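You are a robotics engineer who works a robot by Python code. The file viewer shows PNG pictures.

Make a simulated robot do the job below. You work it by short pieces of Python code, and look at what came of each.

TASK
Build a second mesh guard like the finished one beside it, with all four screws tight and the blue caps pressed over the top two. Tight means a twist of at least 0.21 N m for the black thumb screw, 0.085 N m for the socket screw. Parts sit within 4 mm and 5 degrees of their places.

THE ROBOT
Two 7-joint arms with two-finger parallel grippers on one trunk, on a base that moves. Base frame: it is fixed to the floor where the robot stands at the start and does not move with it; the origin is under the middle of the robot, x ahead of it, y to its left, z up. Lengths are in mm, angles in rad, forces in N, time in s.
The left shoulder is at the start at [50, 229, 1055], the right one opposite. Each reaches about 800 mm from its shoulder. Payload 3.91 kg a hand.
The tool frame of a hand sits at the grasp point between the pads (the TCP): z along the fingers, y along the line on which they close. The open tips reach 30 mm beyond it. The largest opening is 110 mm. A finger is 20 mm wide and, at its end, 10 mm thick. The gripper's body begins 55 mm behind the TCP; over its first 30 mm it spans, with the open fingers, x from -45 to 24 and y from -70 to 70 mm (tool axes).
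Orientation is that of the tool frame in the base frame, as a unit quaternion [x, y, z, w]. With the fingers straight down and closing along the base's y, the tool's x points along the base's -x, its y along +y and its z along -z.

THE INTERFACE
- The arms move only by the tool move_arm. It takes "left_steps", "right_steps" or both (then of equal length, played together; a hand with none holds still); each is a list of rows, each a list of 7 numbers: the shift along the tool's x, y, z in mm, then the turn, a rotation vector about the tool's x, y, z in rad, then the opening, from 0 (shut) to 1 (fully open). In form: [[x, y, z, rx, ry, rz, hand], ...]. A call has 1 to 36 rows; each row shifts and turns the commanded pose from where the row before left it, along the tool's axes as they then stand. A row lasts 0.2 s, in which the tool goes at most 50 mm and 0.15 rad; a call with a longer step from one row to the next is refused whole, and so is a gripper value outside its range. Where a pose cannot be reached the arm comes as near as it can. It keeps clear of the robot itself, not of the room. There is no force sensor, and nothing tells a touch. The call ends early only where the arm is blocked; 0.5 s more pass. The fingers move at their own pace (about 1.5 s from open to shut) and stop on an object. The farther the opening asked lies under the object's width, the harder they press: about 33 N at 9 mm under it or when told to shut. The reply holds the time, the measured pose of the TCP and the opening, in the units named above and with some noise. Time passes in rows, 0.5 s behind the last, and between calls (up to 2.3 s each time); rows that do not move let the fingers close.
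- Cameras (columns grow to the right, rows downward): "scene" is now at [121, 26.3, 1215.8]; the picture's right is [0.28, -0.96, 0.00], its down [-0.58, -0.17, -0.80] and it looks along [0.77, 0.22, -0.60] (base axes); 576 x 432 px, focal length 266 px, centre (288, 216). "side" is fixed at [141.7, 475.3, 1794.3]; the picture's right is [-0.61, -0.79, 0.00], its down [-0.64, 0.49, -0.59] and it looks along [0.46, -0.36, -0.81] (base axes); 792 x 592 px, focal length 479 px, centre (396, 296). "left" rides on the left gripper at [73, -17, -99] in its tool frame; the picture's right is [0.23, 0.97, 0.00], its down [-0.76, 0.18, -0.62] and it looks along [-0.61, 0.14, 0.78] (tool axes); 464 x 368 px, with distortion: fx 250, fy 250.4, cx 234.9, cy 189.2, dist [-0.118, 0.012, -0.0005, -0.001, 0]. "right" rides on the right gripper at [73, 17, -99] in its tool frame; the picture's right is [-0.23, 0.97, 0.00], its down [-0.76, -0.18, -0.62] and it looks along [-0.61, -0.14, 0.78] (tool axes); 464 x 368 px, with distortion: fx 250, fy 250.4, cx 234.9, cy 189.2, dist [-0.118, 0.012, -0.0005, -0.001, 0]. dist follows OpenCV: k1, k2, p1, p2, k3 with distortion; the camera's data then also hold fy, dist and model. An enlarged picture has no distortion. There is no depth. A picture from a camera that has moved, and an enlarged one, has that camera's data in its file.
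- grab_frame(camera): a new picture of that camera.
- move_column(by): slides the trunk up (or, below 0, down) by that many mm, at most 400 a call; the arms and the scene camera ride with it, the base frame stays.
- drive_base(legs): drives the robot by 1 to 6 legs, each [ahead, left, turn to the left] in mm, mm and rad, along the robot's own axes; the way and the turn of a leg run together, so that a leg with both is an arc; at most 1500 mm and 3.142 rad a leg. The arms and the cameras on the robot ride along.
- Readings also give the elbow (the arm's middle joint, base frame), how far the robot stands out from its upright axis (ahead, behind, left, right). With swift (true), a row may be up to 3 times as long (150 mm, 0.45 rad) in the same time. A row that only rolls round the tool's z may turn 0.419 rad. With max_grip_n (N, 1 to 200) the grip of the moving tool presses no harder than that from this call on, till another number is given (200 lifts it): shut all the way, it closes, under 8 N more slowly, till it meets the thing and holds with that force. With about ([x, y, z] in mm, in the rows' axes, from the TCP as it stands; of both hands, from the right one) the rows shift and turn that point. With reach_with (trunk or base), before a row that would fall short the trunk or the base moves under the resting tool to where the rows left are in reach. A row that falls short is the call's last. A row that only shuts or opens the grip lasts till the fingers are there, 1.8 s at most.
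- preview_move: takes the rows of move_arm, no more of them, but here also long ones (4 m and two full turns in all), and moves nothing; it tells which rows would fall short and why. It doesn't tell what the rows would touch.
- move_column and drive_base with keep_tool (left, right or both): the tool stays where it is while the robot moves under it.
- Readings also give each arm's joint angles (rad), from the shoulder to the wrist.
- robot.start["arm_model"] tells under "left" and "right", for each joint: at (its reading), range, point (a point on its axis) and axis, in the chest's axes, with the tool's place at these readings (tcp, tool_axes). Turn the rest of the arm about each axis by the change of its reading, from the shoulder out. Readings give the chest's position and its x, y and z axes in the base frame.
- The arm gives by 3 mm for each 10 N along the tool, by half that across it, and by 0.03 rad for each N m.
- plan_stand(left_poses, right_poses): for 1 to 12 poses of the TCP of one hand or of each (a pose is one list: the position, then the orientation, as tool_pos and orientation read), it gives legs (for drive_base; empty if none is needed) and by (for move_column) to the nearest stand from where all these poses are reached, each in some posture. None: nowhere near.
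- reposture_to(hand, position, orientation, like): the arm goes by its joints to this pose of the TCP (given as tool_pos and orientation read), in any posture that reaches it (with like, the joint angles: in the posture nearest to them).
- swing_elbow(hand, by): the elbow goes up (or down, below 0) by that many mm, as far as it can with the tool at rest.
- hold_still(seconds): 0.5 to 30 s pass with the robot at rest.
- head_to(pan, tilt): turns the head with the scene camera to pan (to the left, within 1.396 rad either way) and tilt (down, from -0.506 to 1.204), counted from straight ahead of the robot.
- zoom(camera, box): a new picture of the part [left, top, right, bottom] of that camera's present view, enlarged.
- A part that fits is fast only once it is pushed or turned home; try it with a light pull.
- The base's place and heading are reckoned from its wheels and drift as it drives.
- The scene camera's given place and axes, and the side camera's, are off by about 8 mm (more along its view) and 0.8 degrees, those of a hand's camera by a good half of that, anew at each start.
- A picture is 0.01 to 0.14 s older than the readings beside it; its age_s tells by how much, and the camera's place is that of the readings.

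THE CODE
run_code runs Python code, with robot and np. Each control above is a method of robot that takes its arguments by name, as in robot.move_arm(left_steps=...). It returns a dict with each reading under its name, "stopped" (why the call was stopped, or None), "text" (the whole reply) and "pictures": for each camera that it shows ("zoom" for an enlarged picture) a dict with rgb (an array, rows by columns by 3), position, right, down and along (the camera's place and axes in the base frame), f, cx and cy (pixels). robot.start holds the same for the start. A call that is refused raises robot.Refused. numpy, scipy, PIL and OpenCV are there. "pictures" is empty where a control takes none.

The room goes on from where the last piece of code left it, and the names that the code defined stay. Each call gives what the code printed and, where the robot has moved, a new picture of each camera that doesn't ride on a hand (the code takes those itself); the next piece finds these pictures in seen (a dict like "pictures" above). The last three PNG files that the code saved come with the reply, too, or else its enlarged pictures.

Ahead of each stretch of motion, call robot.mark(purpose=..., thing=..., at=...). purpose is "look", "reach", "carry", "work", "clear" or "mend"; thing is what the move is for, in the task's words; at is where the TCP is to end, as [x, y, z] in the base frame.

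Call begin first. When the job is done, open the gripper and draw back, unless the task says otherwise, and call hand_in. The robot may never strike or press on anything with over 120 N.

Request:
begin()

```text
The code runs in /workdir/runs/start0.
time_s: 0.0
left_tool_pos: [380.3, 171.2, 1108.2]
left_orientation: [-0.001, 1.0, 0.0, -0.001]
left_finger_gap: 110.1
left_joint angles: [2.004, 0.71, -1.306, 1.78, -1.093, 2.011, -1.916]
left_elbow: [270.9, 415.6, 1163.9]
right_tool_pos: [401.5, -111.8, 1054.7]
right_orientation: [0.001, 1.0, -0.001, 0.0]
right_finger_gap: 110.1
right_joint angles: [1.754, 0.532, -1.171, 1.777, -1.292, 2.011, -1.803]
right_elbow: [318.0, -367.3, 1113.2]
trunk travel left (down, up): [-275.0, 228.0]
robot x, y, heading: [-0.9, -3.1, -0.001]
stands out: [446.0, 295.0, 484.0, 438.0]
chest position: [-0.7, -0.3, 1054.5]
chest axes: [[1.0, 0.0, 0.0], [0.0, 1.0, 0.0], [0.0, 0.0, 1.0]]
head pan, tilt: [0.279, 0.646]
at 0 s; pictures: scene, side
```

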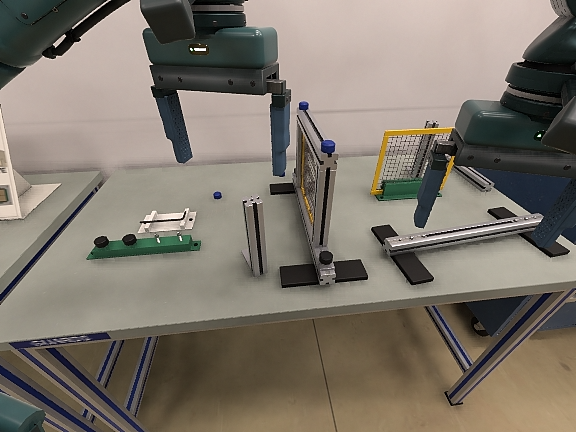

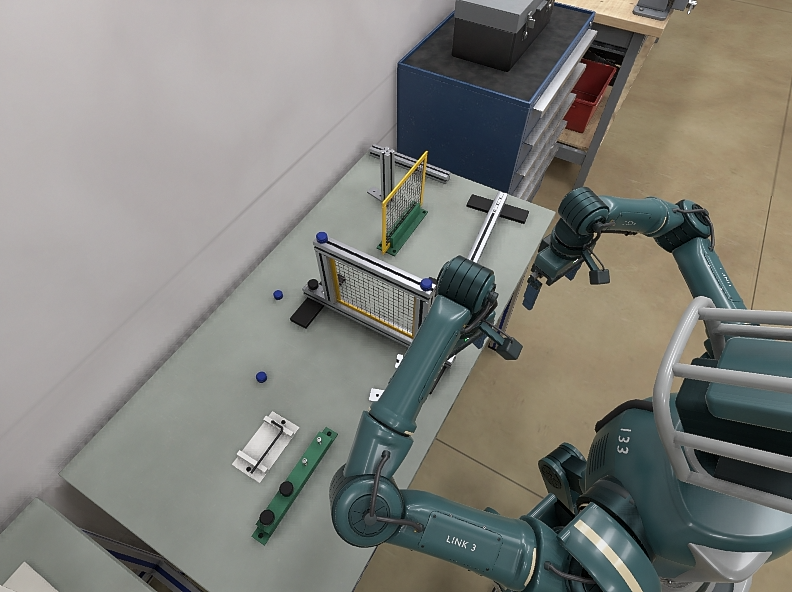

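```python
import cv2, json
from PIL import Image
print(robot.start.keys())
for k,v in robot.start.items():
    if k not in('pictures',): print(k, v)
for k,p in robot.start['pictures'].items():
    print(k,{a:(b if a!='rgb' else b.shape) for a,b in p.items()})
def sv(p,name): Image.fromarray(p['rgb']).save(name)
Z={}
Z['a']=robot.zoom(camera='scene',box=[230,90,390,300])['pictures']['zoom']; sv(Z['a'],'a.png')
Z['b']=robot.zoom(camera='scene',box=[360,100,576,300])['pictures']['zoom']; sv(Z['b'],'b.png')
Z['c']=robot.zoom(camera='scene',box=[70,170,290,290])['pictures']['zoom']; sv(Z['c'],'c.png')
print({a:(b if a!='rgb' else b.shape) for a,b in Z['a'].items()})
```

```text
dict_keys(['stopped', 'text', 'time_s', 'left_tool_pos', 'left_orientation', 'left_finger_gap', 'left_joint angles', 'left_elbow', 'right_tool_pos', 'right_orientation', 'right_finger_gap', 'right_joint angles', 'right_elbow', 'trunk travel left (down, up)', 'robot x, y, heading', 'stands out', 'chest position', 'chest axes', 'head pan, tilt', 'pictures', 'arm_model'])
stopped None
text time_s: 0.0
left_tool_pos: [380.3, 171.2, 1108.2]
left_orientation: [-0.001, 1.0, 0.0, -0.001]
left_finger_gap: 110.1
left_joint angles: [2.004, 0.71, -1.306, 1.78, -1.093, 2.011, -1.916]
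left_elbow: [270.9, 415.6, 1163.9]
right_tool_pos: [401.5, -111.8, 1054.7]
right_orientation: [0.001, 1.0, -0.001, 0.0]
right_finger_gap: 110.1
right_joint angles: [1.754, 0.532, -1.171, 1.777, -1.292, 2.011, -1.803]
right_elbow: [318.0, -367.3, 1113.2]
trunk travel left (down, up): [-275.0, 228.0]
robot x, y, heading: [-0.9, -3.1, -0.001]
stands out: [446.0, 295.0, 484.0, 438.0]
chest position: [-0.7, -0.3, 1054.5]
chest axes: [[1.0, 0.0, 0.0], [0.0, 1.0, 0.0], [0.0, 0.0, 1.0]]
head pan, tilt: [0.279, 0.646]
time_s 0.0
left_tool_pos [380.3, 171.2, 1108.2]
left_orientation [-0.001, 1.0, 0.0, -0.001]
left_finger_gap 110.1
left_joint angles [2.004, 0.71, -1.306, 1.78, -1.093, 2.011, -1.916]
left_elbow [270.9, 415.6, 1163.9]
right_tool_pos [401.5, -111.8, 1054.7]
right_orientation [0.001, 1.0, -0.001, 0.0]
right_finger_gap 110.1
right_joint angles [1.754, 0.532, -1.171, 1.777, -1.292, 2.011, -1.803]
right_elbow [318.0, -367.3, 1113.2]
trunk travel left (down, up) [-275.0, 228.0]
robot x, y, heading [-0.9, -3.1, -0.001]
stands out [446.0, 295.0, 484.0, 438.0]
chest position [-0.7, -0.3, 1054.5]
chest axes [[1.0, 0.0, 0.0], [0.0, 1.0, 0.0], [0.0, 0.0, 1.0]]
head pan, tilt [0.279, 0.646]
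arm_model {'left': {'at': [2.00434, 0.71052, -1.30516, 1.78058, -1.09327, 2.00992, -1.91602], 'range': [[-1.15192, 2.96706], [-0.40143, 2.56563], [-2.56563, 2.56563], [0.03491, 2.51327], [-2.86234, 2.86234], [-2.00713, 2.00713], [-3.00197, 3.00197]], 'point': [[50.0, 164.6, 0.0], [50.0, 229.0, 0.0], [114.0, 289.7, 29.6], [272.5, 416.5, 108.8], [317.4, 344.5, 157.9], [380.1, 170.9, 244.7], [380.1, 170.9, 189.7]], 'axis': [[0.0, -1.0, 0.0], [-0.4201, 0.0, 0.9075], [-0.6879, -0.6522, -0.3185], [0.5607, -0.1991, -0.8037], [-0.3075, 0.8512, -0.4253], [0.9405, 0.3398, 0.0003], [-0.0003, 0.0001, 1.0]], 'slides': [False, False, False, False, False, False, False], 'tcp': [380.1, 170.9, 54.7], 'tool_axes': [[-1.0, -0.0016, -0.0003], [-0.0016, 1.0, -0.0001], [0.0003, -0.0001, -1.0]]}, 'right': {'at': [1.75475, 0.53267, -1.17199, 1.7764, -1.29119, 2.00992, -1.80258], 'range': [[-1.15192, 2.96706], [-0.40143, 2.56563], [-2.56563, 2.56563], [0.03491, 2.51327], [-2.86234, 2.86234], [-2.00713, 2.00713], [-3.00197, 3.00197]], 'point': [[50.0, -164.6, 0.0], [50.0, -229.0, 0.0], [128.8, -276.2, 14.7], [320.3, -370.5, 58.2], [358.5, -292.7, 104.0], [400.9, -113.0, 190.8], [400.9, -113.0, 135.8]], 'axis': [[0.0, -1.0, 0.0], [0.1829, 0.0, -0.9831], [0.847, -0.5078, 0.1575], [-0.3624, -0.3345, 0.8699], [0.2079, 0.8808, 0.4253], [-0.9733, 0.2296, 0.0001], [-0.0001, 0.0002, -1.0]], 'slides': [False, False, False, False, False, False, False], 'tcp': [400.9, -112.9, 0.8], 'tool_axes': [[-1.0, -0.0001, 0.0001], [-0.0001, 1.0, 0.0002], [-0.0001, 0.0002, -1.0]]}}
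scene {'position': array([ 121. ,   26.3, 1215.8]), 'right': array([ 0.2758, -0.9612,  0.    ]), 'down': array([-0.5778, -0.1658, -0.7991]), 'along': array([ 0.7681,  0.2204, -0.6012]), 'f': 265.9, 'cx': 288.0, 'cy': 216.0, 'age_s': 0.032, 'rgb': (432, 576, 3)}
right {'position': array([ 327.3,  -94.7, 1153.7]), 'right': array([2.264e-01, 9.741e-01, 2.000e-04]), 'down': array([ 0.7621, -0.1772,  0.6228]), 'along': array([ 0.6067, -0.1408, -0.7824]), 'f': 250.0, 'cx': 234.9, 'cy': 189.2, 'fy': 250.4, 'dist': array([-0.118 ,  0.012 , -0.0005, -0.001 ,  0.    ]), 'model': 'radial', 'age_s': 0.033, 'rgb': (368, 464, 3)}
left {'position': array([ 307.8,  152.6, 1208.1]), 'right': array([-2.296e-01,  9.733e-01, -7.000e-04]), 'down': array([0.7609, 0.1799, 0.6234]), 'along': array([ 0.6069,  0.1426, -0.7819]), 'f': 250.0, 'cx': 234.9, 'cy': 189.2, 'fy': 250.4, 'dist': array([-0.118 ,  0.012 , -0.0005, -0.001 ,  0.    ]), 'model': 'radial', 'age_s': 0.019, 'rgb': (368, 464, 3)}
side {'position': array([ 141.7,  475.3, 1794.3]), 'right': array([-0.609 , -0.7932,  0.    ]), 'down': array([-0.6431,  0.4937, -0.5854]), 'along': array([ 0.4644, -0.3565, -0.8107]), 'f': 479.0, 'cx': 396.0, 'cy': 296.0, 'age_s': 0.028, 'rgb': (592, 792, 3)}
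{'position': array([ 121. ,   26.3, 1215.8]), 'right': array([ 0.2758, -0.9612,  0.    ]), 'down': array([-0.5778, -0.1658, -0.7991]), 'along': array([ 0.7681,  0.2204, -0.6012]), 'f': 547.0, 'cx': 242.7, 'cy': 259.2, 'age_s': 0.032, 'rgb': (432, 576, 3)}
at 0 s; pictures: a.png, b.png, c.png
```

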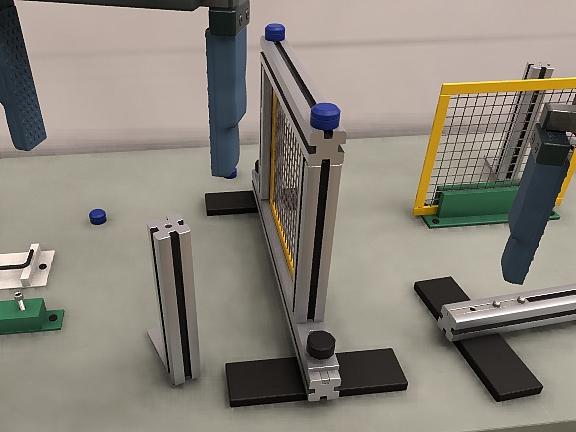

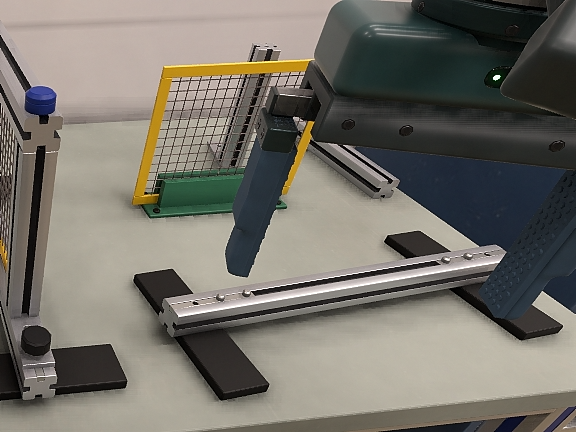

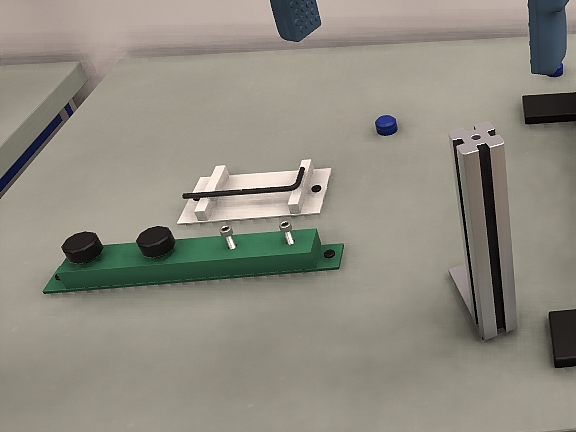

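```python
S0=robot.start['pictures']
def zm(cam,box,name):
    p=robot.zoom(camera=cam,box=box)['pictures']['zoom']; sv(p,name+'.png'); Z[name]=p; return p
zm('side',[280,215,460,350],'s1')
zm('side',[350,130,550,280],'s2')
zm('side',[215,395,365,555],'s3')
```

```text
at 0 s; pictures: s1.png, s2.png, s3.png
```

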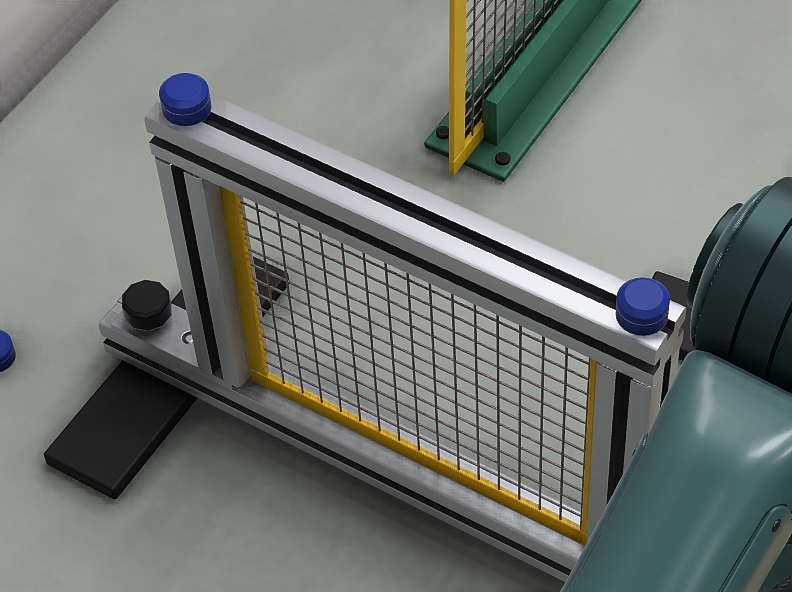

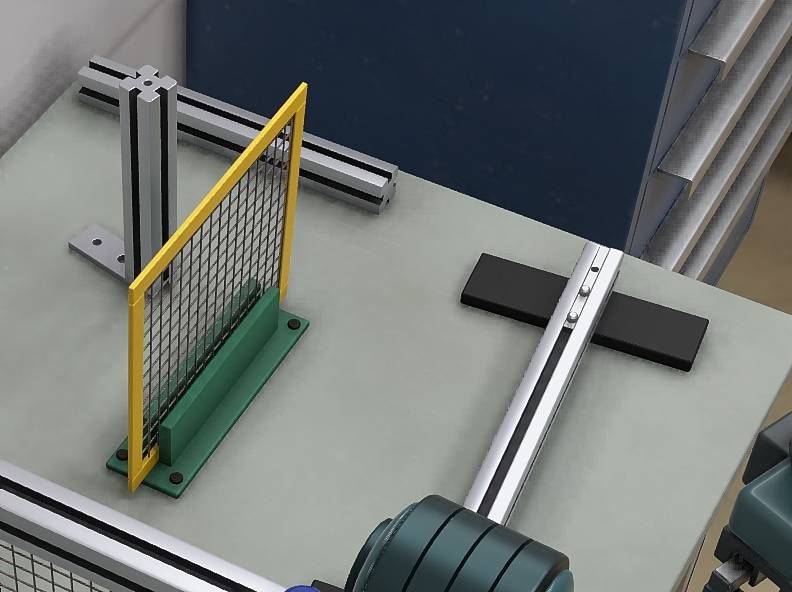

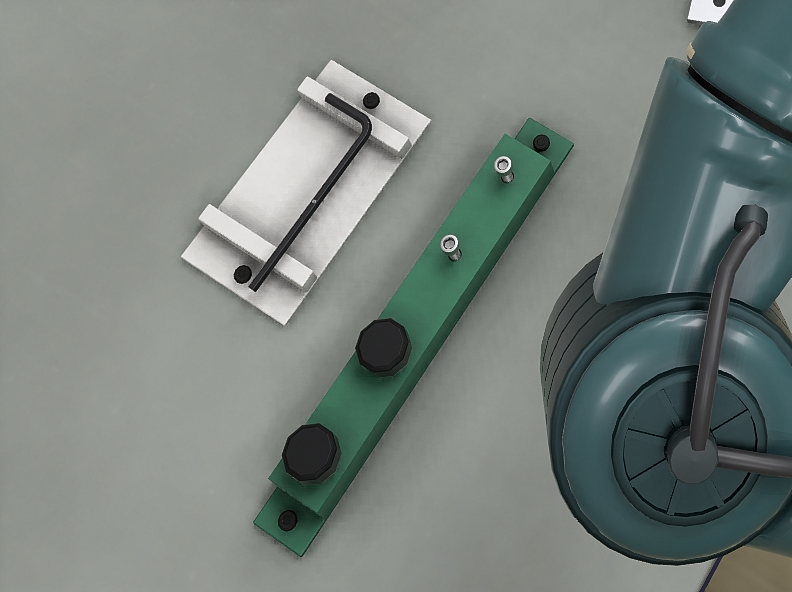

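```python
def up(p,name,s=2):
    Image.fromarray(p['rgb']).resize((p['rgb'].shape[1]*s,p['rgb'].shape[0]*s),Image.LANCZOS).save(name)
up(S0['left'],'l.png');up(S0['right'],'r.png')
```

```text
at 0 s; pictures: l.png, r.png
```

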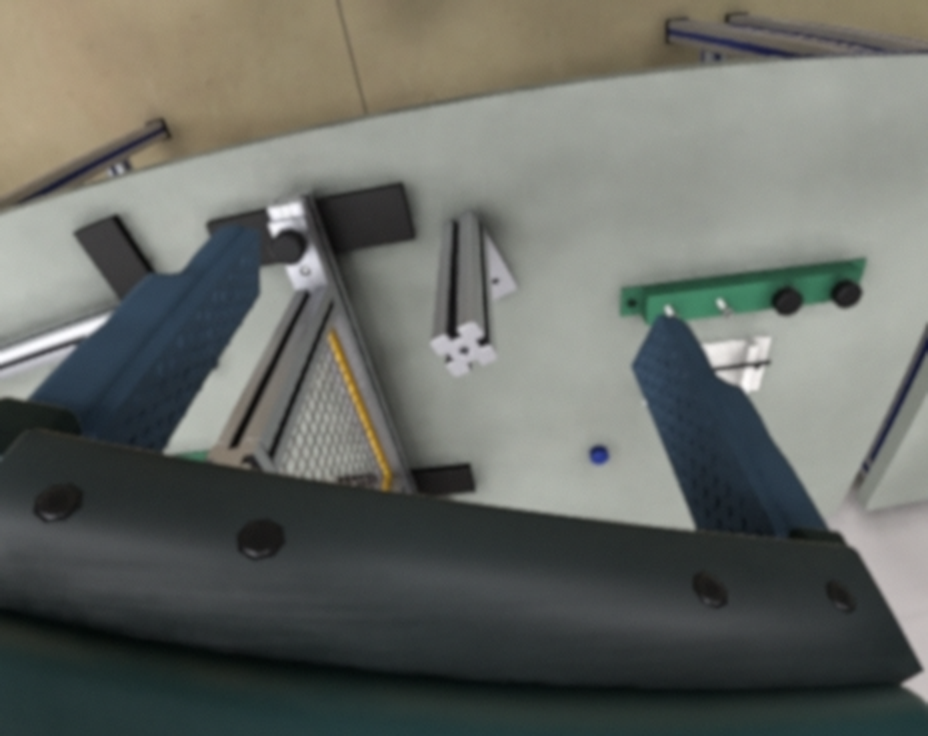

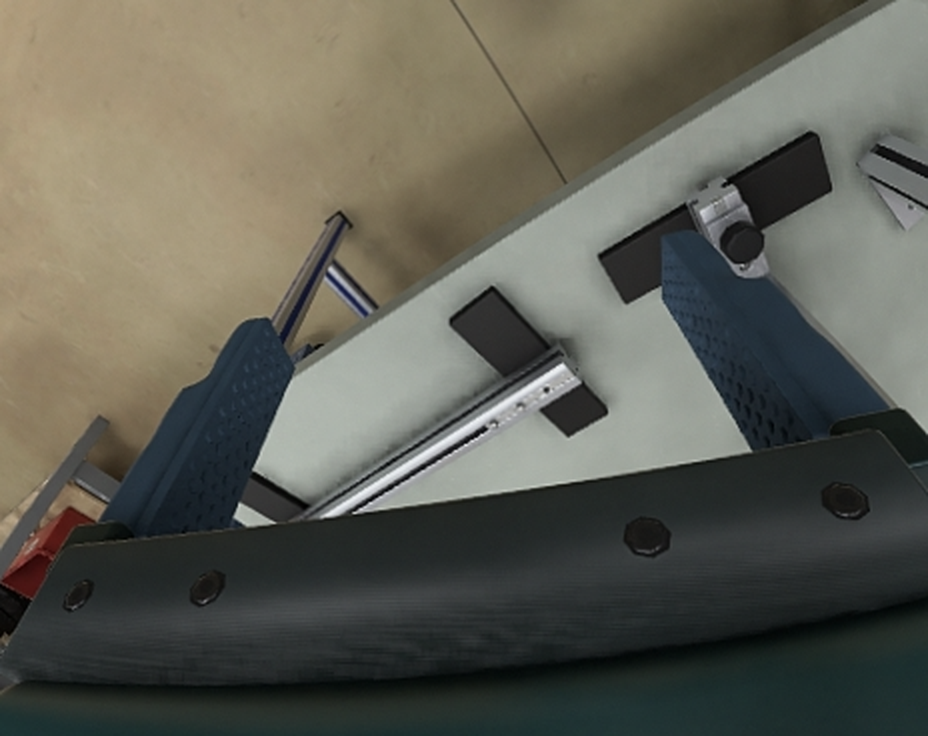

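```python
zm('scene',[280,225,376,297],'d1')
zm('scene',[280,110,376,182],'d2')
zm('scene',[368,215,464,287],'d3')
```

```text
at 0 s; pictures: d1.png, d2.png, d3.png
```

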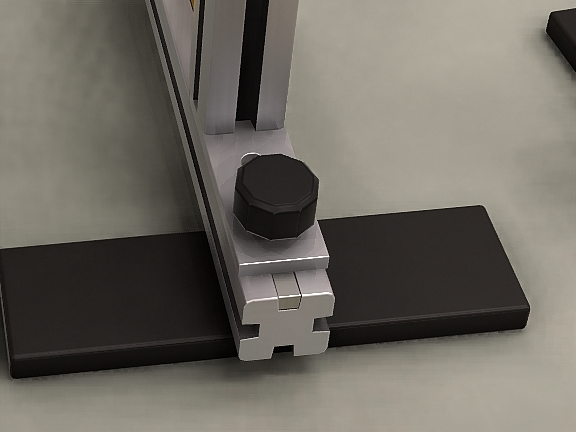

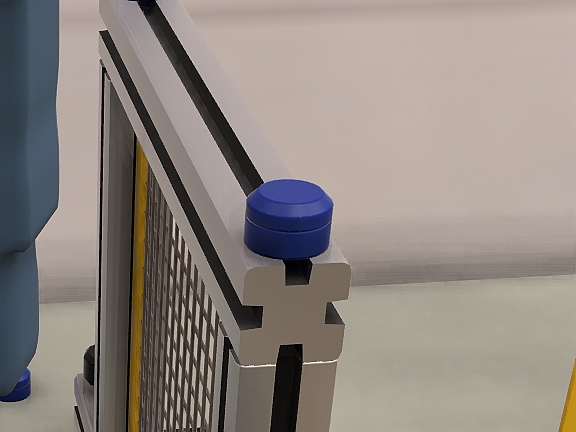

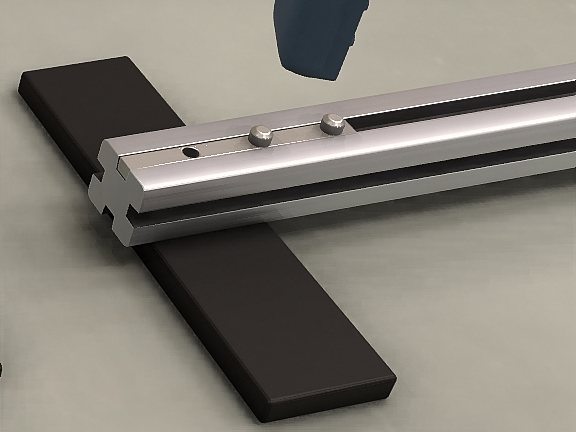

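```python
zm('side',[345,130,477,229],'d4')
zm('side',[440,175,572,274],'d5')
zm('side',[262,225,394,324],'d6')
```

```text
at 0 s; pictures: d4.png, d5.png, d6.png
```

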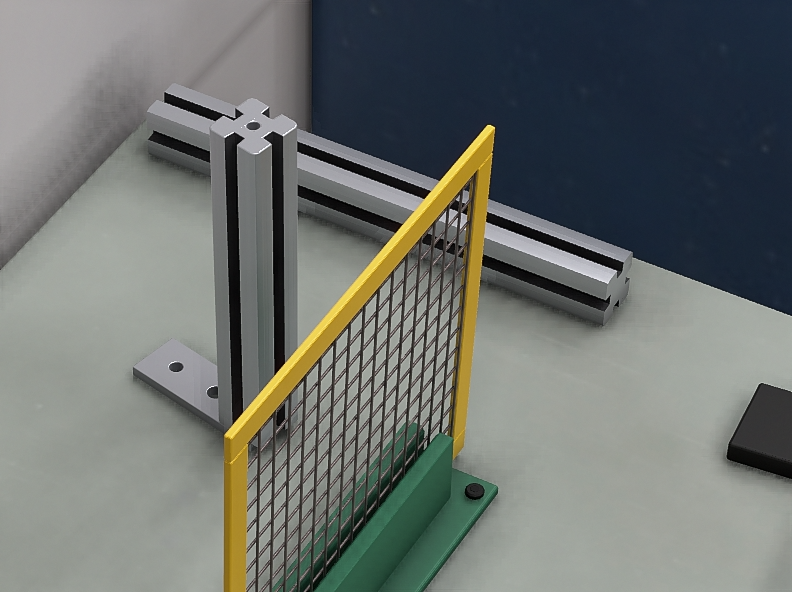

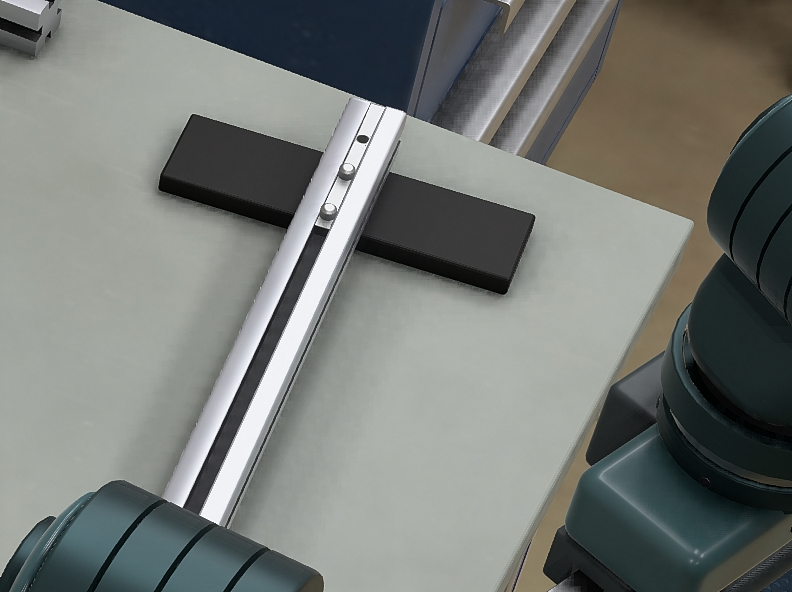

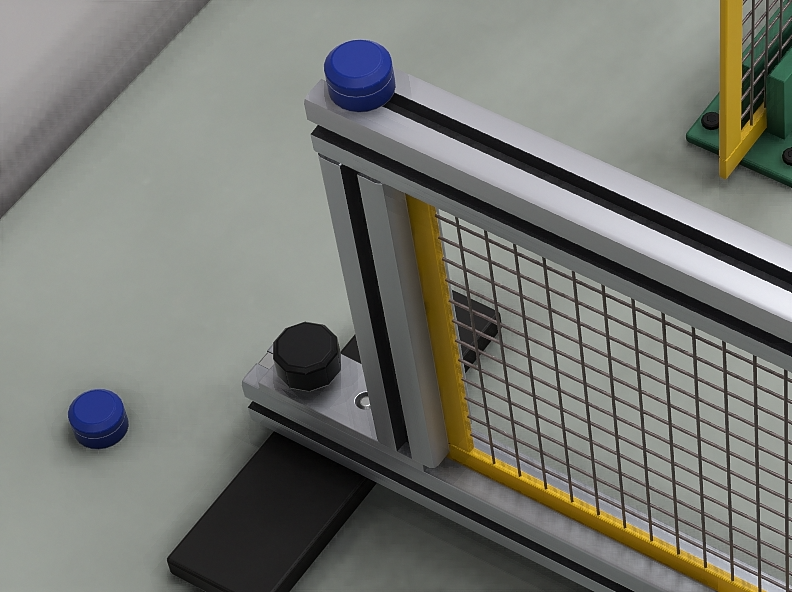

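```python
zm('scene',[130,192,226,264],'d7')
zm('scene',[70,205,166,277],'d8')
zm('scene',[200,190,320,280],'d9')
```

```text
at 0 s; pictures: d7.png, d8.png, d9.png
```

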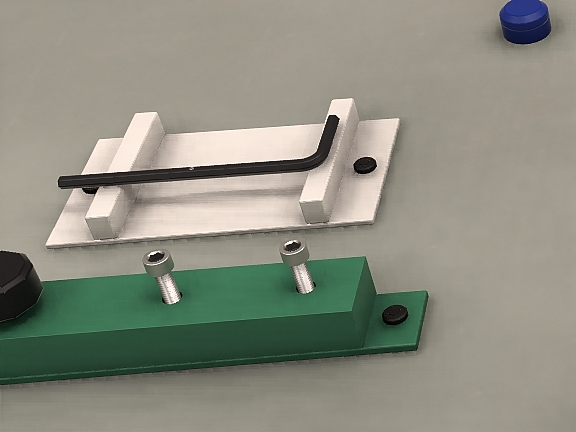

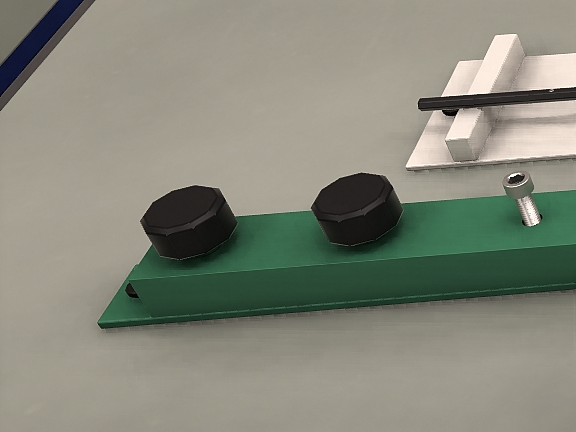

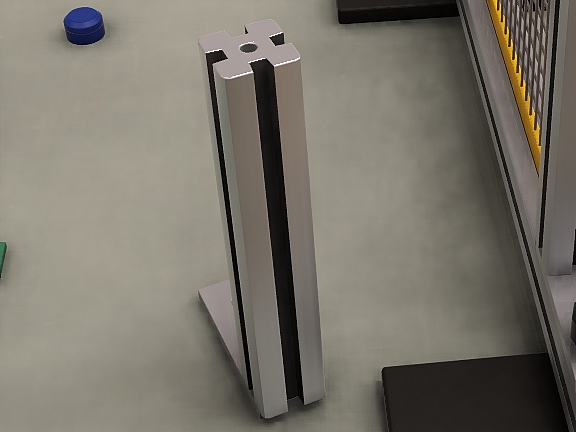

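```python
from scipy.spatial.transform import Rotation as Rot
from scipy.optimize import least_squares
np.set_printoptions(precision=2,suppress=True,linewidth=160)
def nrm(v): v=np.array(v,float); return v/np.linalg.norm(v)
def camR(p): return np.array([p['right'],p['down'],p['along']],float).T
def undist(p,u,v):
    fy=p.get('fy',p['f'])
    if p.get('dist') is not None:
        K=np.array([[p['f'],0,p['cx']],[0,fy,p['cy']],[0,0,1]])
        x,y=cv2.undistortPointsIter(np.array([[[u,v]]],float),K,np.array(p['dist'],float),None,None,(3,50,1e-9))[0,0]
    else: x,y=(u-p['cx'])/p['f'],(v-p['cy'])/fy
    return np.array([x,y,1.])
def ray(p,u,v): return np.array(p['position'],float), nrm(camR(p)@undist(p,u,v))
def onz(p,u,v,z):
    o,d=ray(p,u,v); return o+d*(z-o[2])/d[2]
def tri(*obs):
    A=np.zeros((3,3));b=np.zeros(3);rs=[ray(*o) for o in obs]
    for o,d in rs:
        M=np.eye(3)-np.outer(d,d);A+=M;b+=M@o
    X=np.linalg.solve(A,b)
    return X,np.array([np.linalg.norm(np.cross(X-o,d)) for o,d in rs])
def proj(p,X):
    X=np.atleast_2d(np.array(X,float)); c=(X-p['position'])@camR(p)
    x=c[:,0]/c[:,2];y=c[:,1]/c[:,2]
    if p.get('dist') is not None:
        k1,k2,p1,p2,k3=p['dist'];r2=x*x+y*y;f=1+k1*r2+k2*r2*r2
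        x,y=x*f+2*p1*x*y+p2*(r2+2*x*x),y*f+p1*(r2+2*y*y)+2*p2*x*y
    return np.stack([p['cx']+p['f']*x,p['cy']+p.get('fy',p['f'])*y],1)
OB={
'capNear':[('d2',289,193),('s1',643,298)],
'capFar':[('a',275,28),('d6',359,61)],
'cap1':[('d9',84,16)],
'sock1':[('d7',293,246),('s3',503,164)],
'sock2':[('d7',157,257),('s3',449,243)],
'th1':[('d8',353,193),('s3',383,346)],
'th2':[('d8',181,206),('s3',310,452)],
'boltG':[('d7',395,312),('s3',541,142)],
'boltW':[('d7',365,162),('s3',371,99)],
'wA':[('d7',399,119),('s3',332,60)],
'wB':[('d7',374,220),('s3',431,120)],
'wC':[('d7',47,245),('s3',285,324)],
'gA':[('d7',428,292),('s3',529,118)],
'gB':[('d7',417,346),('s3',574,143)],
'gC':[('d8',98,323),('s3',303,556)],
'panTL':[('b',164,67),('d4',229,435)],
'post2top':[('b',265,46),('d4',253,125)],
'pinR1':[('b',446,258),('d5',328,209)],
'pinR2':[('b',468,255),('d5',346,169)],
'footA':[('b',385,236),('d5',159,178)],
'footB':[('b',419,231),('d5',192,114)],
'footC':[('b',562,326),('d5',535,214)],
'footD':[('b',526,333),('d5',508,283)],
}
for k,o in OB.items():
    if len(o)>1: print(k,*tri(*[(Z[a],u,v) for a,u,v in o]))
```

```text
capNear [ 558.96   80.29 1045.22] [0.94 0.94]
capFar [ 790.53  176.47 1045.89] [2.38 2.38]
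sock1 [505.15 396.77 815.33] [4.17 4.17]
sock2 [485.75 443.37 814.99] [4.4 4.4]
th1 [461.43 498.5  814.47] [3.73 3.73]
th2 [437.77 554.15 815.26] [4.52 4.52]
boltG [517.34 368.92 776.78] [4.03 4.03]
boltW [600.65 435.05 777.36] [4.1 4.1]
wA [638.14 441.43 773.82] [4.05 4.05]
wB [570.19 412.87 772.43] [3.78 3.78]
wC [517.3  537.08 773.26] [4.76 4.76]
gA [535.91 366.12 771.96] [3.89 3.89]
gB [506.59 353.42 772.18] [4.17 4.17]
gC [407.97 584.15 774.38] [4.9 4.9]
panTL [851.75 -28.98 976.89] [1.37 1.37]
post2top [1020.91 -167.89  962.97] [1.27 1.27]
pinR1 [ 771.76 -368.49  816.46] [0.32 0.32]
pinR2 [ 787.15 -396.09  815.28] [0.32 0.32]
footA [ 862.6  -346.21  780.78] [0.36 0.36]
footB [ 887.38 -392.22  780.76] [0.05 0.05]
footC [ 730.14 -480.51  778.78] [0.04 0.04]
footD [ 704.3  -434.83  780.21] [1.25 1.25]
at 0 s; pictures: none, as the robot has not moved
```

```python
print(S0['left'].keys())
zm('right',[200,130,330,233],'r1')
zm('right',[290,50,464,188],'r2')
zm('left',[200,90,330,250],'l1')
for n in ['r1','r2','l1']: print({a:(b if a!='rgb' else b.shape) for a,b in Z[n].items()})
for uv in [(0,343),(300,313),(574,283)]:
    X=onz(S0['scene'],*uv,770); print(X, X[0]*0.923+X[1]*0.385, -X[0]*0.385+X[1]*0.923)
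```

```text
dict_keys(['position', 'right', 'down', 'along', 'f', 'cx', 'cy', 'fy', 'dist', 'model', 'age_s', 'rgb'])
{'position': array([ 327.3,  -94.7, 1153.7]), 'right': array([0.23, 0.97, 0.  ]), 'down': array([ 0.76, -0.18,  0.62]), 'along': array([ 0.61, -0.14, -0.78]), 'f': 874.4, 'cx': 122.8, 'cy': 214.3, 'age_s': 0.033, 'rgb': (374, 464, 3)}
{'position': array([ 327.3,  -94.7, 1153.7]), 'right': array([0.23, 0.97, 0.  ]), 'down': array([ 0.76, -0.18,  0.62]), 'along': array([ 0.61, -0.14, -0.78]), 'f': 530.4, 'cx': -117.7, 'cy': 363.9, 'age_s': 0.033, 'rgb': (374, 464, 3)}
{'position': array([ 307.8,  152.6, 1208.1]), 'right': array([-0.23,  0.97, -0.  ]), 'down': array([0.76, 0.18, 0.62]), 'along': array([ 0.61,  0.14, -0.78]), 'f': 565.9, 'cx': 160.3, 'cy': 232.7, 'age_s': 0.019, 'rgb': (374, 464, 3)}
[208.72 562.56 770.  ] 409.23570259905705 438.8804432377643
[405.53  84.5  770.  ] 406.8339513104548 -78.13839059901728
[ 631.57 -448.76  770.  ] 410.1659104282414 -657.3648202648768
at 0 s; pictures: r1.png, r2.png, l1.png
```

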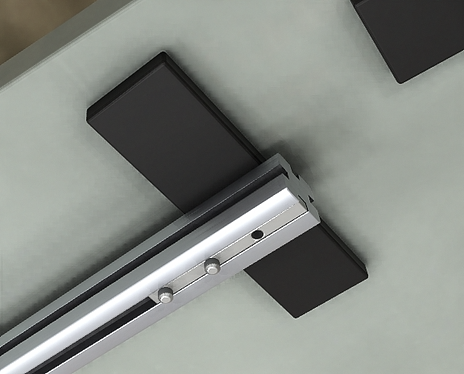

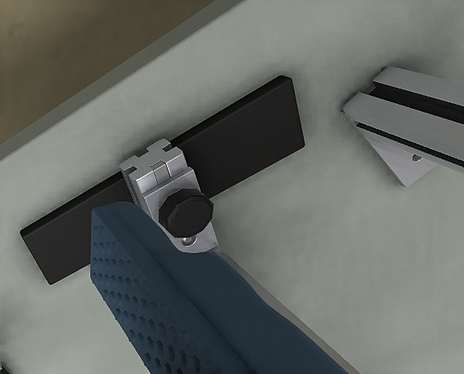

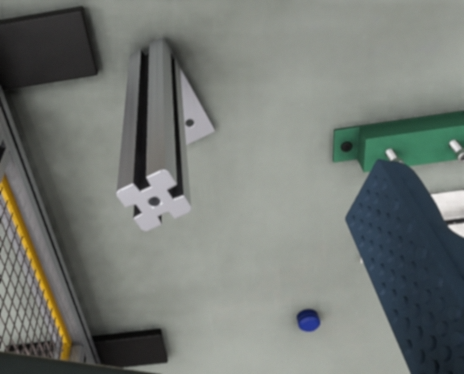

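```python
zm('right',[230,165,307,227],'r3')
zm('left',[195,130,272,192],'l2')
zm('left',[300,115,440,200],'l3')
```

```text
at 0 s; pictures: r3.png, l2.png, l3.png
```

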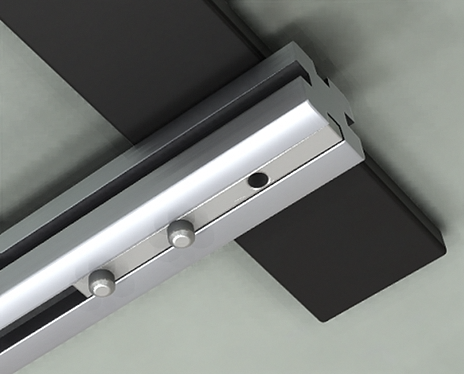

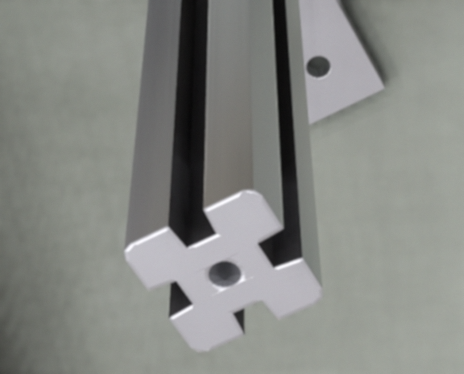

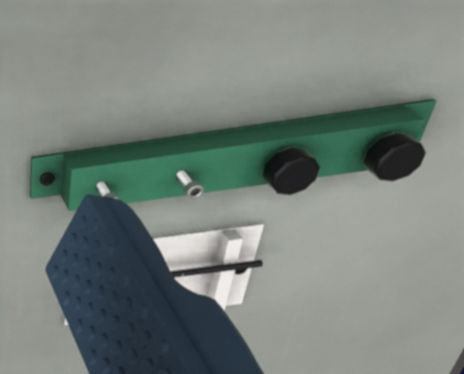

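```python
zm('side',[340,325,472,424],'s4')
zm('scene',[368,112,464,210],'d10')
zm('scene',[480,195,576,267],'d11')
```

```text
at 0 s; pictures: s4.png, d10.png, d11.png
```

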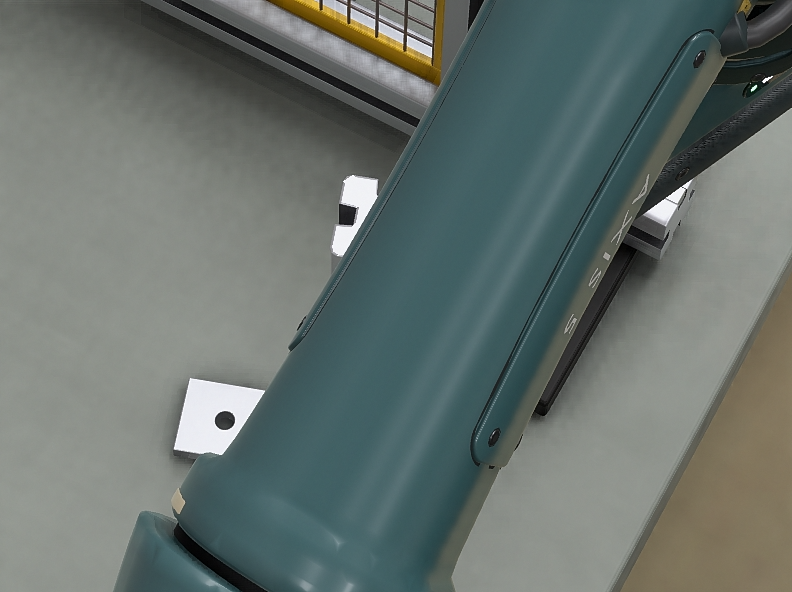

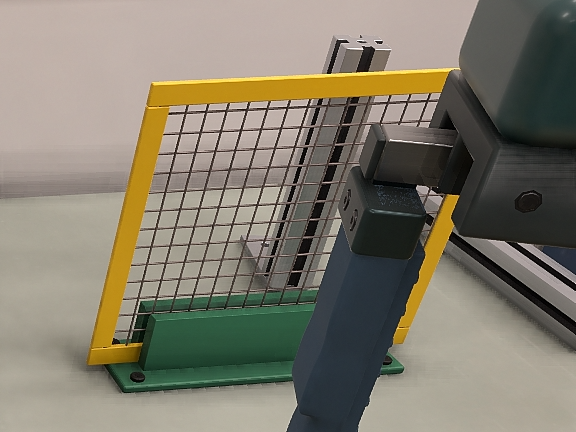

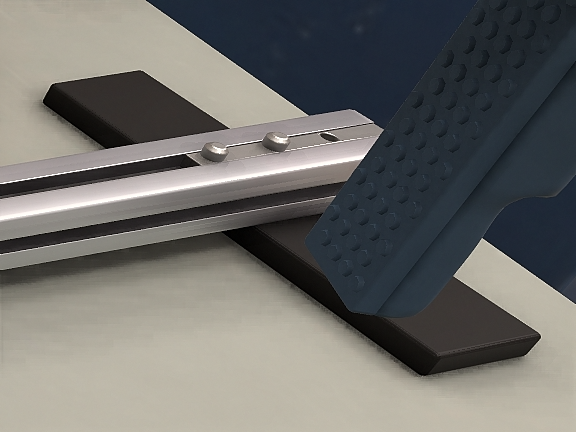

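```python
for n,p in Z.items():
    p['mount']={'s':'side','r':'right','l':'left'}.get(n[0],'scene'); p['stand']=0
for n in ['d4','d5','d6']: Z[n]['mount']='side'
OB={
'capNear':[('d2',289,193),('s1',643,298)],
'capFar':[('a',275,27.5),('d6',359,61)],
'cap1':[('d9',84,16),('l1',309,323)],
'sock1':[('d7',293,246),('s3',503,164)],
'sock2':[('d7',157,257),('s3',449,243),('l3',195.5,191)],
'th1':[('d8',354,193),('s3',383,346),('l3',293,176)],
'th2':[('d8',182,206),('s3',310,452),('l3',397,161)],
'boltG':[('d7',395,312),('s3',541,142),('l3',47,179),('l1',346,147)],
'boltW':[('d7',365,162),('s3',371,99)],
'wA':[('d7',399,119),('s3',332,60)],
'wB':[('d7',374,220),('s3',431,120)],
'wC':[('d7',47,245),('s3',285,324),('l3',264,225)],
'gA':[('d7',428,292),('s3',529,118),('l3',30,198)],
'gB':[('d7',417,346),('s3',574,143),('l3',31,157)],
'gC':[('d8',98,323),('s3',303,556),('l3',436,100)],
'panTL':[('d10',152,83),('d4',229,435)],
'post2top':[('d10',361,41),('d4',253,125)],
'post1top':[('d9',248,48),('l2',225,274)],
'post1hole':[('s4',225,420),('l2',318,66.5)],
'post1cor':[('s4',174,450),('l2',384,88),('d9',198,291)],
'pinR1':[('d11',215,147),('d5',328,209)],
'pinR2':[('d11',278,136.5),('d5',346,169)],
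'holeR':[('d11',329,136.5),('d5',362.5,139)],
'holeL':[('d3',190.5,152.5),('r3',258,180.5)],
'pinL2':[('d3',261,131),('r3',180,238.5)],
'pinL1':[('d3',333,119),('r3',101,287.5)],
'footA':[('d11',52,84),('d5',160,177)],
'footB':[('d11',141,70),('d5',192,114)],
'footC':[('d11',541,337),('d5',535,214)],
'footD':[('d11',440,358),('d5',508,282)],
'footE':[('d3',23,72),('r3',447,252)],
'footF':[('d3',127,56),('r3',322,322)],
'footG':[('d3',397,378),('r1',86,120)],
'footH':[('d3',269,403),('r1',170,62)],
'thNear':[('d1',277,181),('r2',189,218)],
'boltP':[('d10',137,375),('s2',176,477)],
}
MOUNTS=['scene','side','left','right']
CAL={m:np.zeros(6) for m in MOUNTS}
STAND={0:np.zeros(3)}   # correction reported->world (dx,dy,dth about world point PIV)
PIV=np.array([600.,-200.,0])
def standT(s):
    R=Rot.from_rotvec([0,0,s[2]]).as_matrix(); return R, PIV-R@PIV+np.array([s[0],s[1],0])
def cor(p,cal=None,stand=None):
    cal=cal or CAL; stand=stand or STAND
    c=cal[p['mount']]; R=camR(p); U,_,Vt=np.linalg.svd(R); R=U@Vt
    pos=np.array(p['position'],float)+R@c[:3]; R=R@Rot.from_rotvec(c[3:]).as_matrix()
    if p['mount']!='side':
        Rs,ts=standT(stand[p['stand']]); pos=Rs@pos+ts; R=Rs@R
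    q=dict(p); q.update(position=pos,right=R[:,0],down=R[:,1],along=R[:,2]); return q
PTS={}
EXTRA=[]  # functions of points dict -> residual list
def ba(verbose=True):
    global CAL,STAND,PTS
    names=[k for k,o in OB.items() if len(o)>1]
    sts=[s for s in STAND if s!=0]
    X0=[PTS[k] if k in PTS else tri(*[(cor(Z[a]),u,v) for a,u,v in OB[k]])[0] for k in names]
    x0=np.concatenate([CAL[m] for m in MOUNTS]+[STAND[s] for s in sts]+X0)
    byp={}
    for i,k in enumerate(names):
        for a,u,v in OB[k]: byp.setdefault(a,[]).append((i,u,v))
    def unp(x):
        cal={m:x[6*i:6*i+6] for i,m in enumerate(MOUNTS)}
        st={0:np.zeros(3)}; st.update({s:x[24+3*i:27+3*i] for i,s in enumerate(sts)})
        return cal,st,x[24+3*len(sts):].reshape(-1,3)
    def res(x,rep=False):
        cal,st,P=unp(x); r=[]; lab=[]
        for a,l in byp.items():
            l=np.array(l); q=cor(Z[a],cal,st)
            sig=np.hypot(1.0,Z[a]['f']*0.0012)
            e=(proj(q,P[l[:,0].astype(int)])-l[:,1:])/sig; r.append(e.ravel())
            if rep: lab+=[(a,names[int(i)],ee*sig,np.linalg.norm(ee)) for i,ee in zip(l[:,0],e)]
        if rep: return lab
        for m in MOUNTS:
            s=1 if m in('scene','side') else 0.55
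            r.append(cal[m]/(s*np.array([4.5,4.5,8,.008,.008,.008])))
        for s in sts: r.append(st[s]/np.array([20,20,0.03]))
        Pd=dict(zip(names,P))
        for f in EXTRA: r.append(np.atleast_1d(f(Pd)))
        return np.concatenate(r)
    sol=least_squares(res,x0,loss='soft_l1',f_scale=2,x_scale='jac')
    CAL,STAND,P=unp(sol.x); PTS=dict(zip(names,P))
    if verbose:
        for m in MOUNTS: print(m,CAL[m][:3],np.degrees(CAL[m][3:]))
        for s in sts: print('stand',s,STAND[s][:2],np.degrees(STAND[s][2]))
        lab=res(sol.x,True); print('rms',np.sqrt(np.mean([l[3]**2 for l in lab])))
        for l in sorted(lab,key=lambda l:-l[3])[:6]: print(l)
    return sol
def samez(ks,s=0.4): return lambda P:[(P[k][2]-np.mean([P[j][2] for j in ks]))/s for k in ks]
EXTRA+= [samez(['capNear','capFar']),samez(['sock1','sock2']),samez(['th1','th2']),samez(['pinR1','pinR2','pinL1','pinL2']),samez(['holeL','holeR']),samez(['post1top','post2top']),samez(['footA','footB','footC','footD','footE','footF'],0.7),samez(['wA','wB','wC','gA','gB','gC'],0.7)]
sol=ba()
TH=np.radians(22.6)
def uv(X): return np.array([X[0]*np.cos(TH)+X[1]*np.sin(TH),-X[0]*np.sin(TH)+X[1]*np.cos(TH)])
for k,X in PTS.items(): print(k,X,uv(X))
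```

```text
scene [ 1.99 -5.74 -1.49] [-0.2   0.08  0.19]
side [ 2.81 -1.88 -1.28] [-0.2   0.27 -0.24]
left [ 1.6  -0.57  3.15] [-0.11 -0.06  0.18]
right [-0.39 -0.71  0.64] [-0.01  0.03 -0.2 ]
rms 0.5373611282498159
('r1', 'footH', array([-2.25, -0.91]), np.float64(1.675086188653852))
('d3', 'footH', array([-2.21, -2.36]), np.float64(1.495669084991912))
('l3', 'th2', array([1.61, 0.69]), np.float64(1.3321206792759923))
('d8', 'th2', array([1.84, 2.  ]), np.float64(1.2583029821411462))
('s3', 'th1', array([-0.29, -2.45]), np.float64(1.0502675968719097))
('d9', 'post1top', array([ 0.47, -1.72]), np.float64(0.9771717977017235))
capNear [ 550.99   77.36 1052.14] [ 538.41 -140.32]
capFar [ 780.08  172.47 1052.01] [ 786.46 -140.56]
cap1 [706.51 407.11 801.53] [808.71 104.34]
sock1 [497.82 390.34 824.9 ] [609.6  169.06]
sock2 [478.3  436.51 824.9 ] [609.32 219.18]
th1 [455.89 491.06 822.95] [609.6  278.15]
th2 [432.68 546.45 822.94] [609.45 338.21]
boltG [509.08 362.45 787.36] [609.28 138.98]
boltW [592.05 428.03 786.95] [711.08 167.64]
wA [629.01 434.25 783.36] [747.59 159.17]
wB [561.39 405.72 783.26] [674.19 158.82]
wC [510.06 529.54 783.4 ] [674.4  292.86]
gA [527.27 359.5  783.27] [624.93 129.27]
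gB [498.03 347.09 783.35] [593.18 129.05]
gC [402.64 577.07 783.66] [593.49 378.03]
panTL [839.45 -29.95 983.68] [ 763.48 -350.25]
post2top [1011.01 -170.14  966.31] [ 867.99 -545.6 ]
post1top [475.57 190.41 966.15] [512.23  -6.97]
post1hole [517.74 228.19 785.88] [565.67  11.7 ]
post1cor [520.23 250.56 785.37] [576.57  31.4 ]
pinR1 [ 758.12 -363.69  827.4 ] [ 560.14 -627.11]
pinR2 [ 772.77 -390.64  827.4 ] [ 563.31 -657.61]
holeR [ 784.97 -414.8   823.6 ] [ 565.28 -684.61]
holeL [609.46 -92.67 823.6 ] [ 527.04 -319.77]
pinL2 [ 623.63 -117.64  827.37] [ 530.53 -348.26]
pinL1 [ 638.07 -144.12  827.37] [ 533.69 -378.26]
footA [ 847.8  -343.9   792.53] [ 650.54 -643.3 ]
footB [ 871.67 -387.23  792.53] [ 655.93 -692.47]
footC [ 714.5  -472.16  792.4 ] [ 478.18 -710.48]
footD [ 690.74 -429.65  792.44] [ 472.59 -662.11]
footE [680.46 -36.09 792.59] [ 614.34 -294.82]
footF [703.97 -79.1  792.46] [ 619.51 -343.56]
footG [ 544.56 -163.2   794.68] [ 440.03 -359.94]
footH [ 520.27 -118.87  797.39] [ 434.64 -309.68]
thNear [493.53  53.99 850.67] [ 476.38 -139.82]
boltP [833.67 -60.64 790.96] [ 746.35 -376.36]
at 0 s; pictures: none, as the robot has not moved
```

```python
def C(n): return cor(Z[n])
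for lab,n,u,v,z in [('toprail near a','d4',633,256,810),('near b','d4',617,272,810),('near bottom','d4',604,323,780),('far a','d4',172,84,810),('far b','d4',148,108,810),('far bot','d4',148,150,780),
  ('p2 hole','d4',176,367,786),('p2 c1','d4',134,368,786),('p2 c2','d4',170,340,786),('panTR','d4',491,126,983.7),('cap2','d6',98,408,795),('cap1','d9',84,16,795),('cap1','l1',309,323,795),
  ('keyend','s3',253,290,800),('keybend','s3',370,123,800),('keyshort','s3',328,97,800)]:
    X=onz(C(n),u,v,z); print(lab,X,uv(X))
for p in S0: S0[p]['mount']=p; S0[p]['stand']=0
for u,v in [(63,474),(369,147),(555,211),(357,585)]:
    X=onz(cor(S0['side']),u,v,780); print('table',X,uv(X))
zm('side',[420,170,792,450],'t1')
zm('side',[505,215,637,314],'t2')
zm('scene',[120,0,320,180],'t3')
```

```text
toprail near a [ 969.27 -384.73  810.  ] [ 746.99 -727.67]
near b [ 964.85 -369.86  810.  ] [ 748.63 -712.24]
near bottom [ 963.67 -363.54  780.  ] [ 749.97 -705.96]
far a [1228.87 -276.92  810.  ] [1028.08 -727.9 ]
far b [1219.88 -254.3   810.  ] [1028.48 -703.57]
far bot [1222.87 -255.02  780.  ] [1030.96 -705.38]
p2 hole [1066.33 -160.79  786.  ] [ 922.66 -558.22]
p2 c1 [1078.74 -143.12  786.  ] [ 940.9  -546.69]
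p2 c2 [1084.74 -170.3   786.  ] [ 936.   -574.08]
panTR [ 927.47 -241.03  983.7 ] [ 763.62 -578.95]
cap2 [897.25 267.29 795.  ] [931.06 -98.04]
cap1 [715.63 413.   795.  ] [819.39 106.27]
cap1 [712.88 411.26 795.  ] [816.18 105.73]
keyend [530.67 533.6  800.  ] [694.98 288.69]
keybend [574.07 436.19 800.  ] [697.61 182.09]
keyshort [602.48 447.82 800.  ] [728.31 181.91]
table [771.72 842.14 780.  ] [1036.09  480.9 ]
table [1258.42 -278.32  780.  ] [1054.83 -740.56]
table [ 675.39 -546.71  780.  ] [ 413.43 -764.27]
table [243.86 474.91 780.  ] [407.64 344.73]
at 0 s; pictures: t1.png, t2.png, t3.png
```

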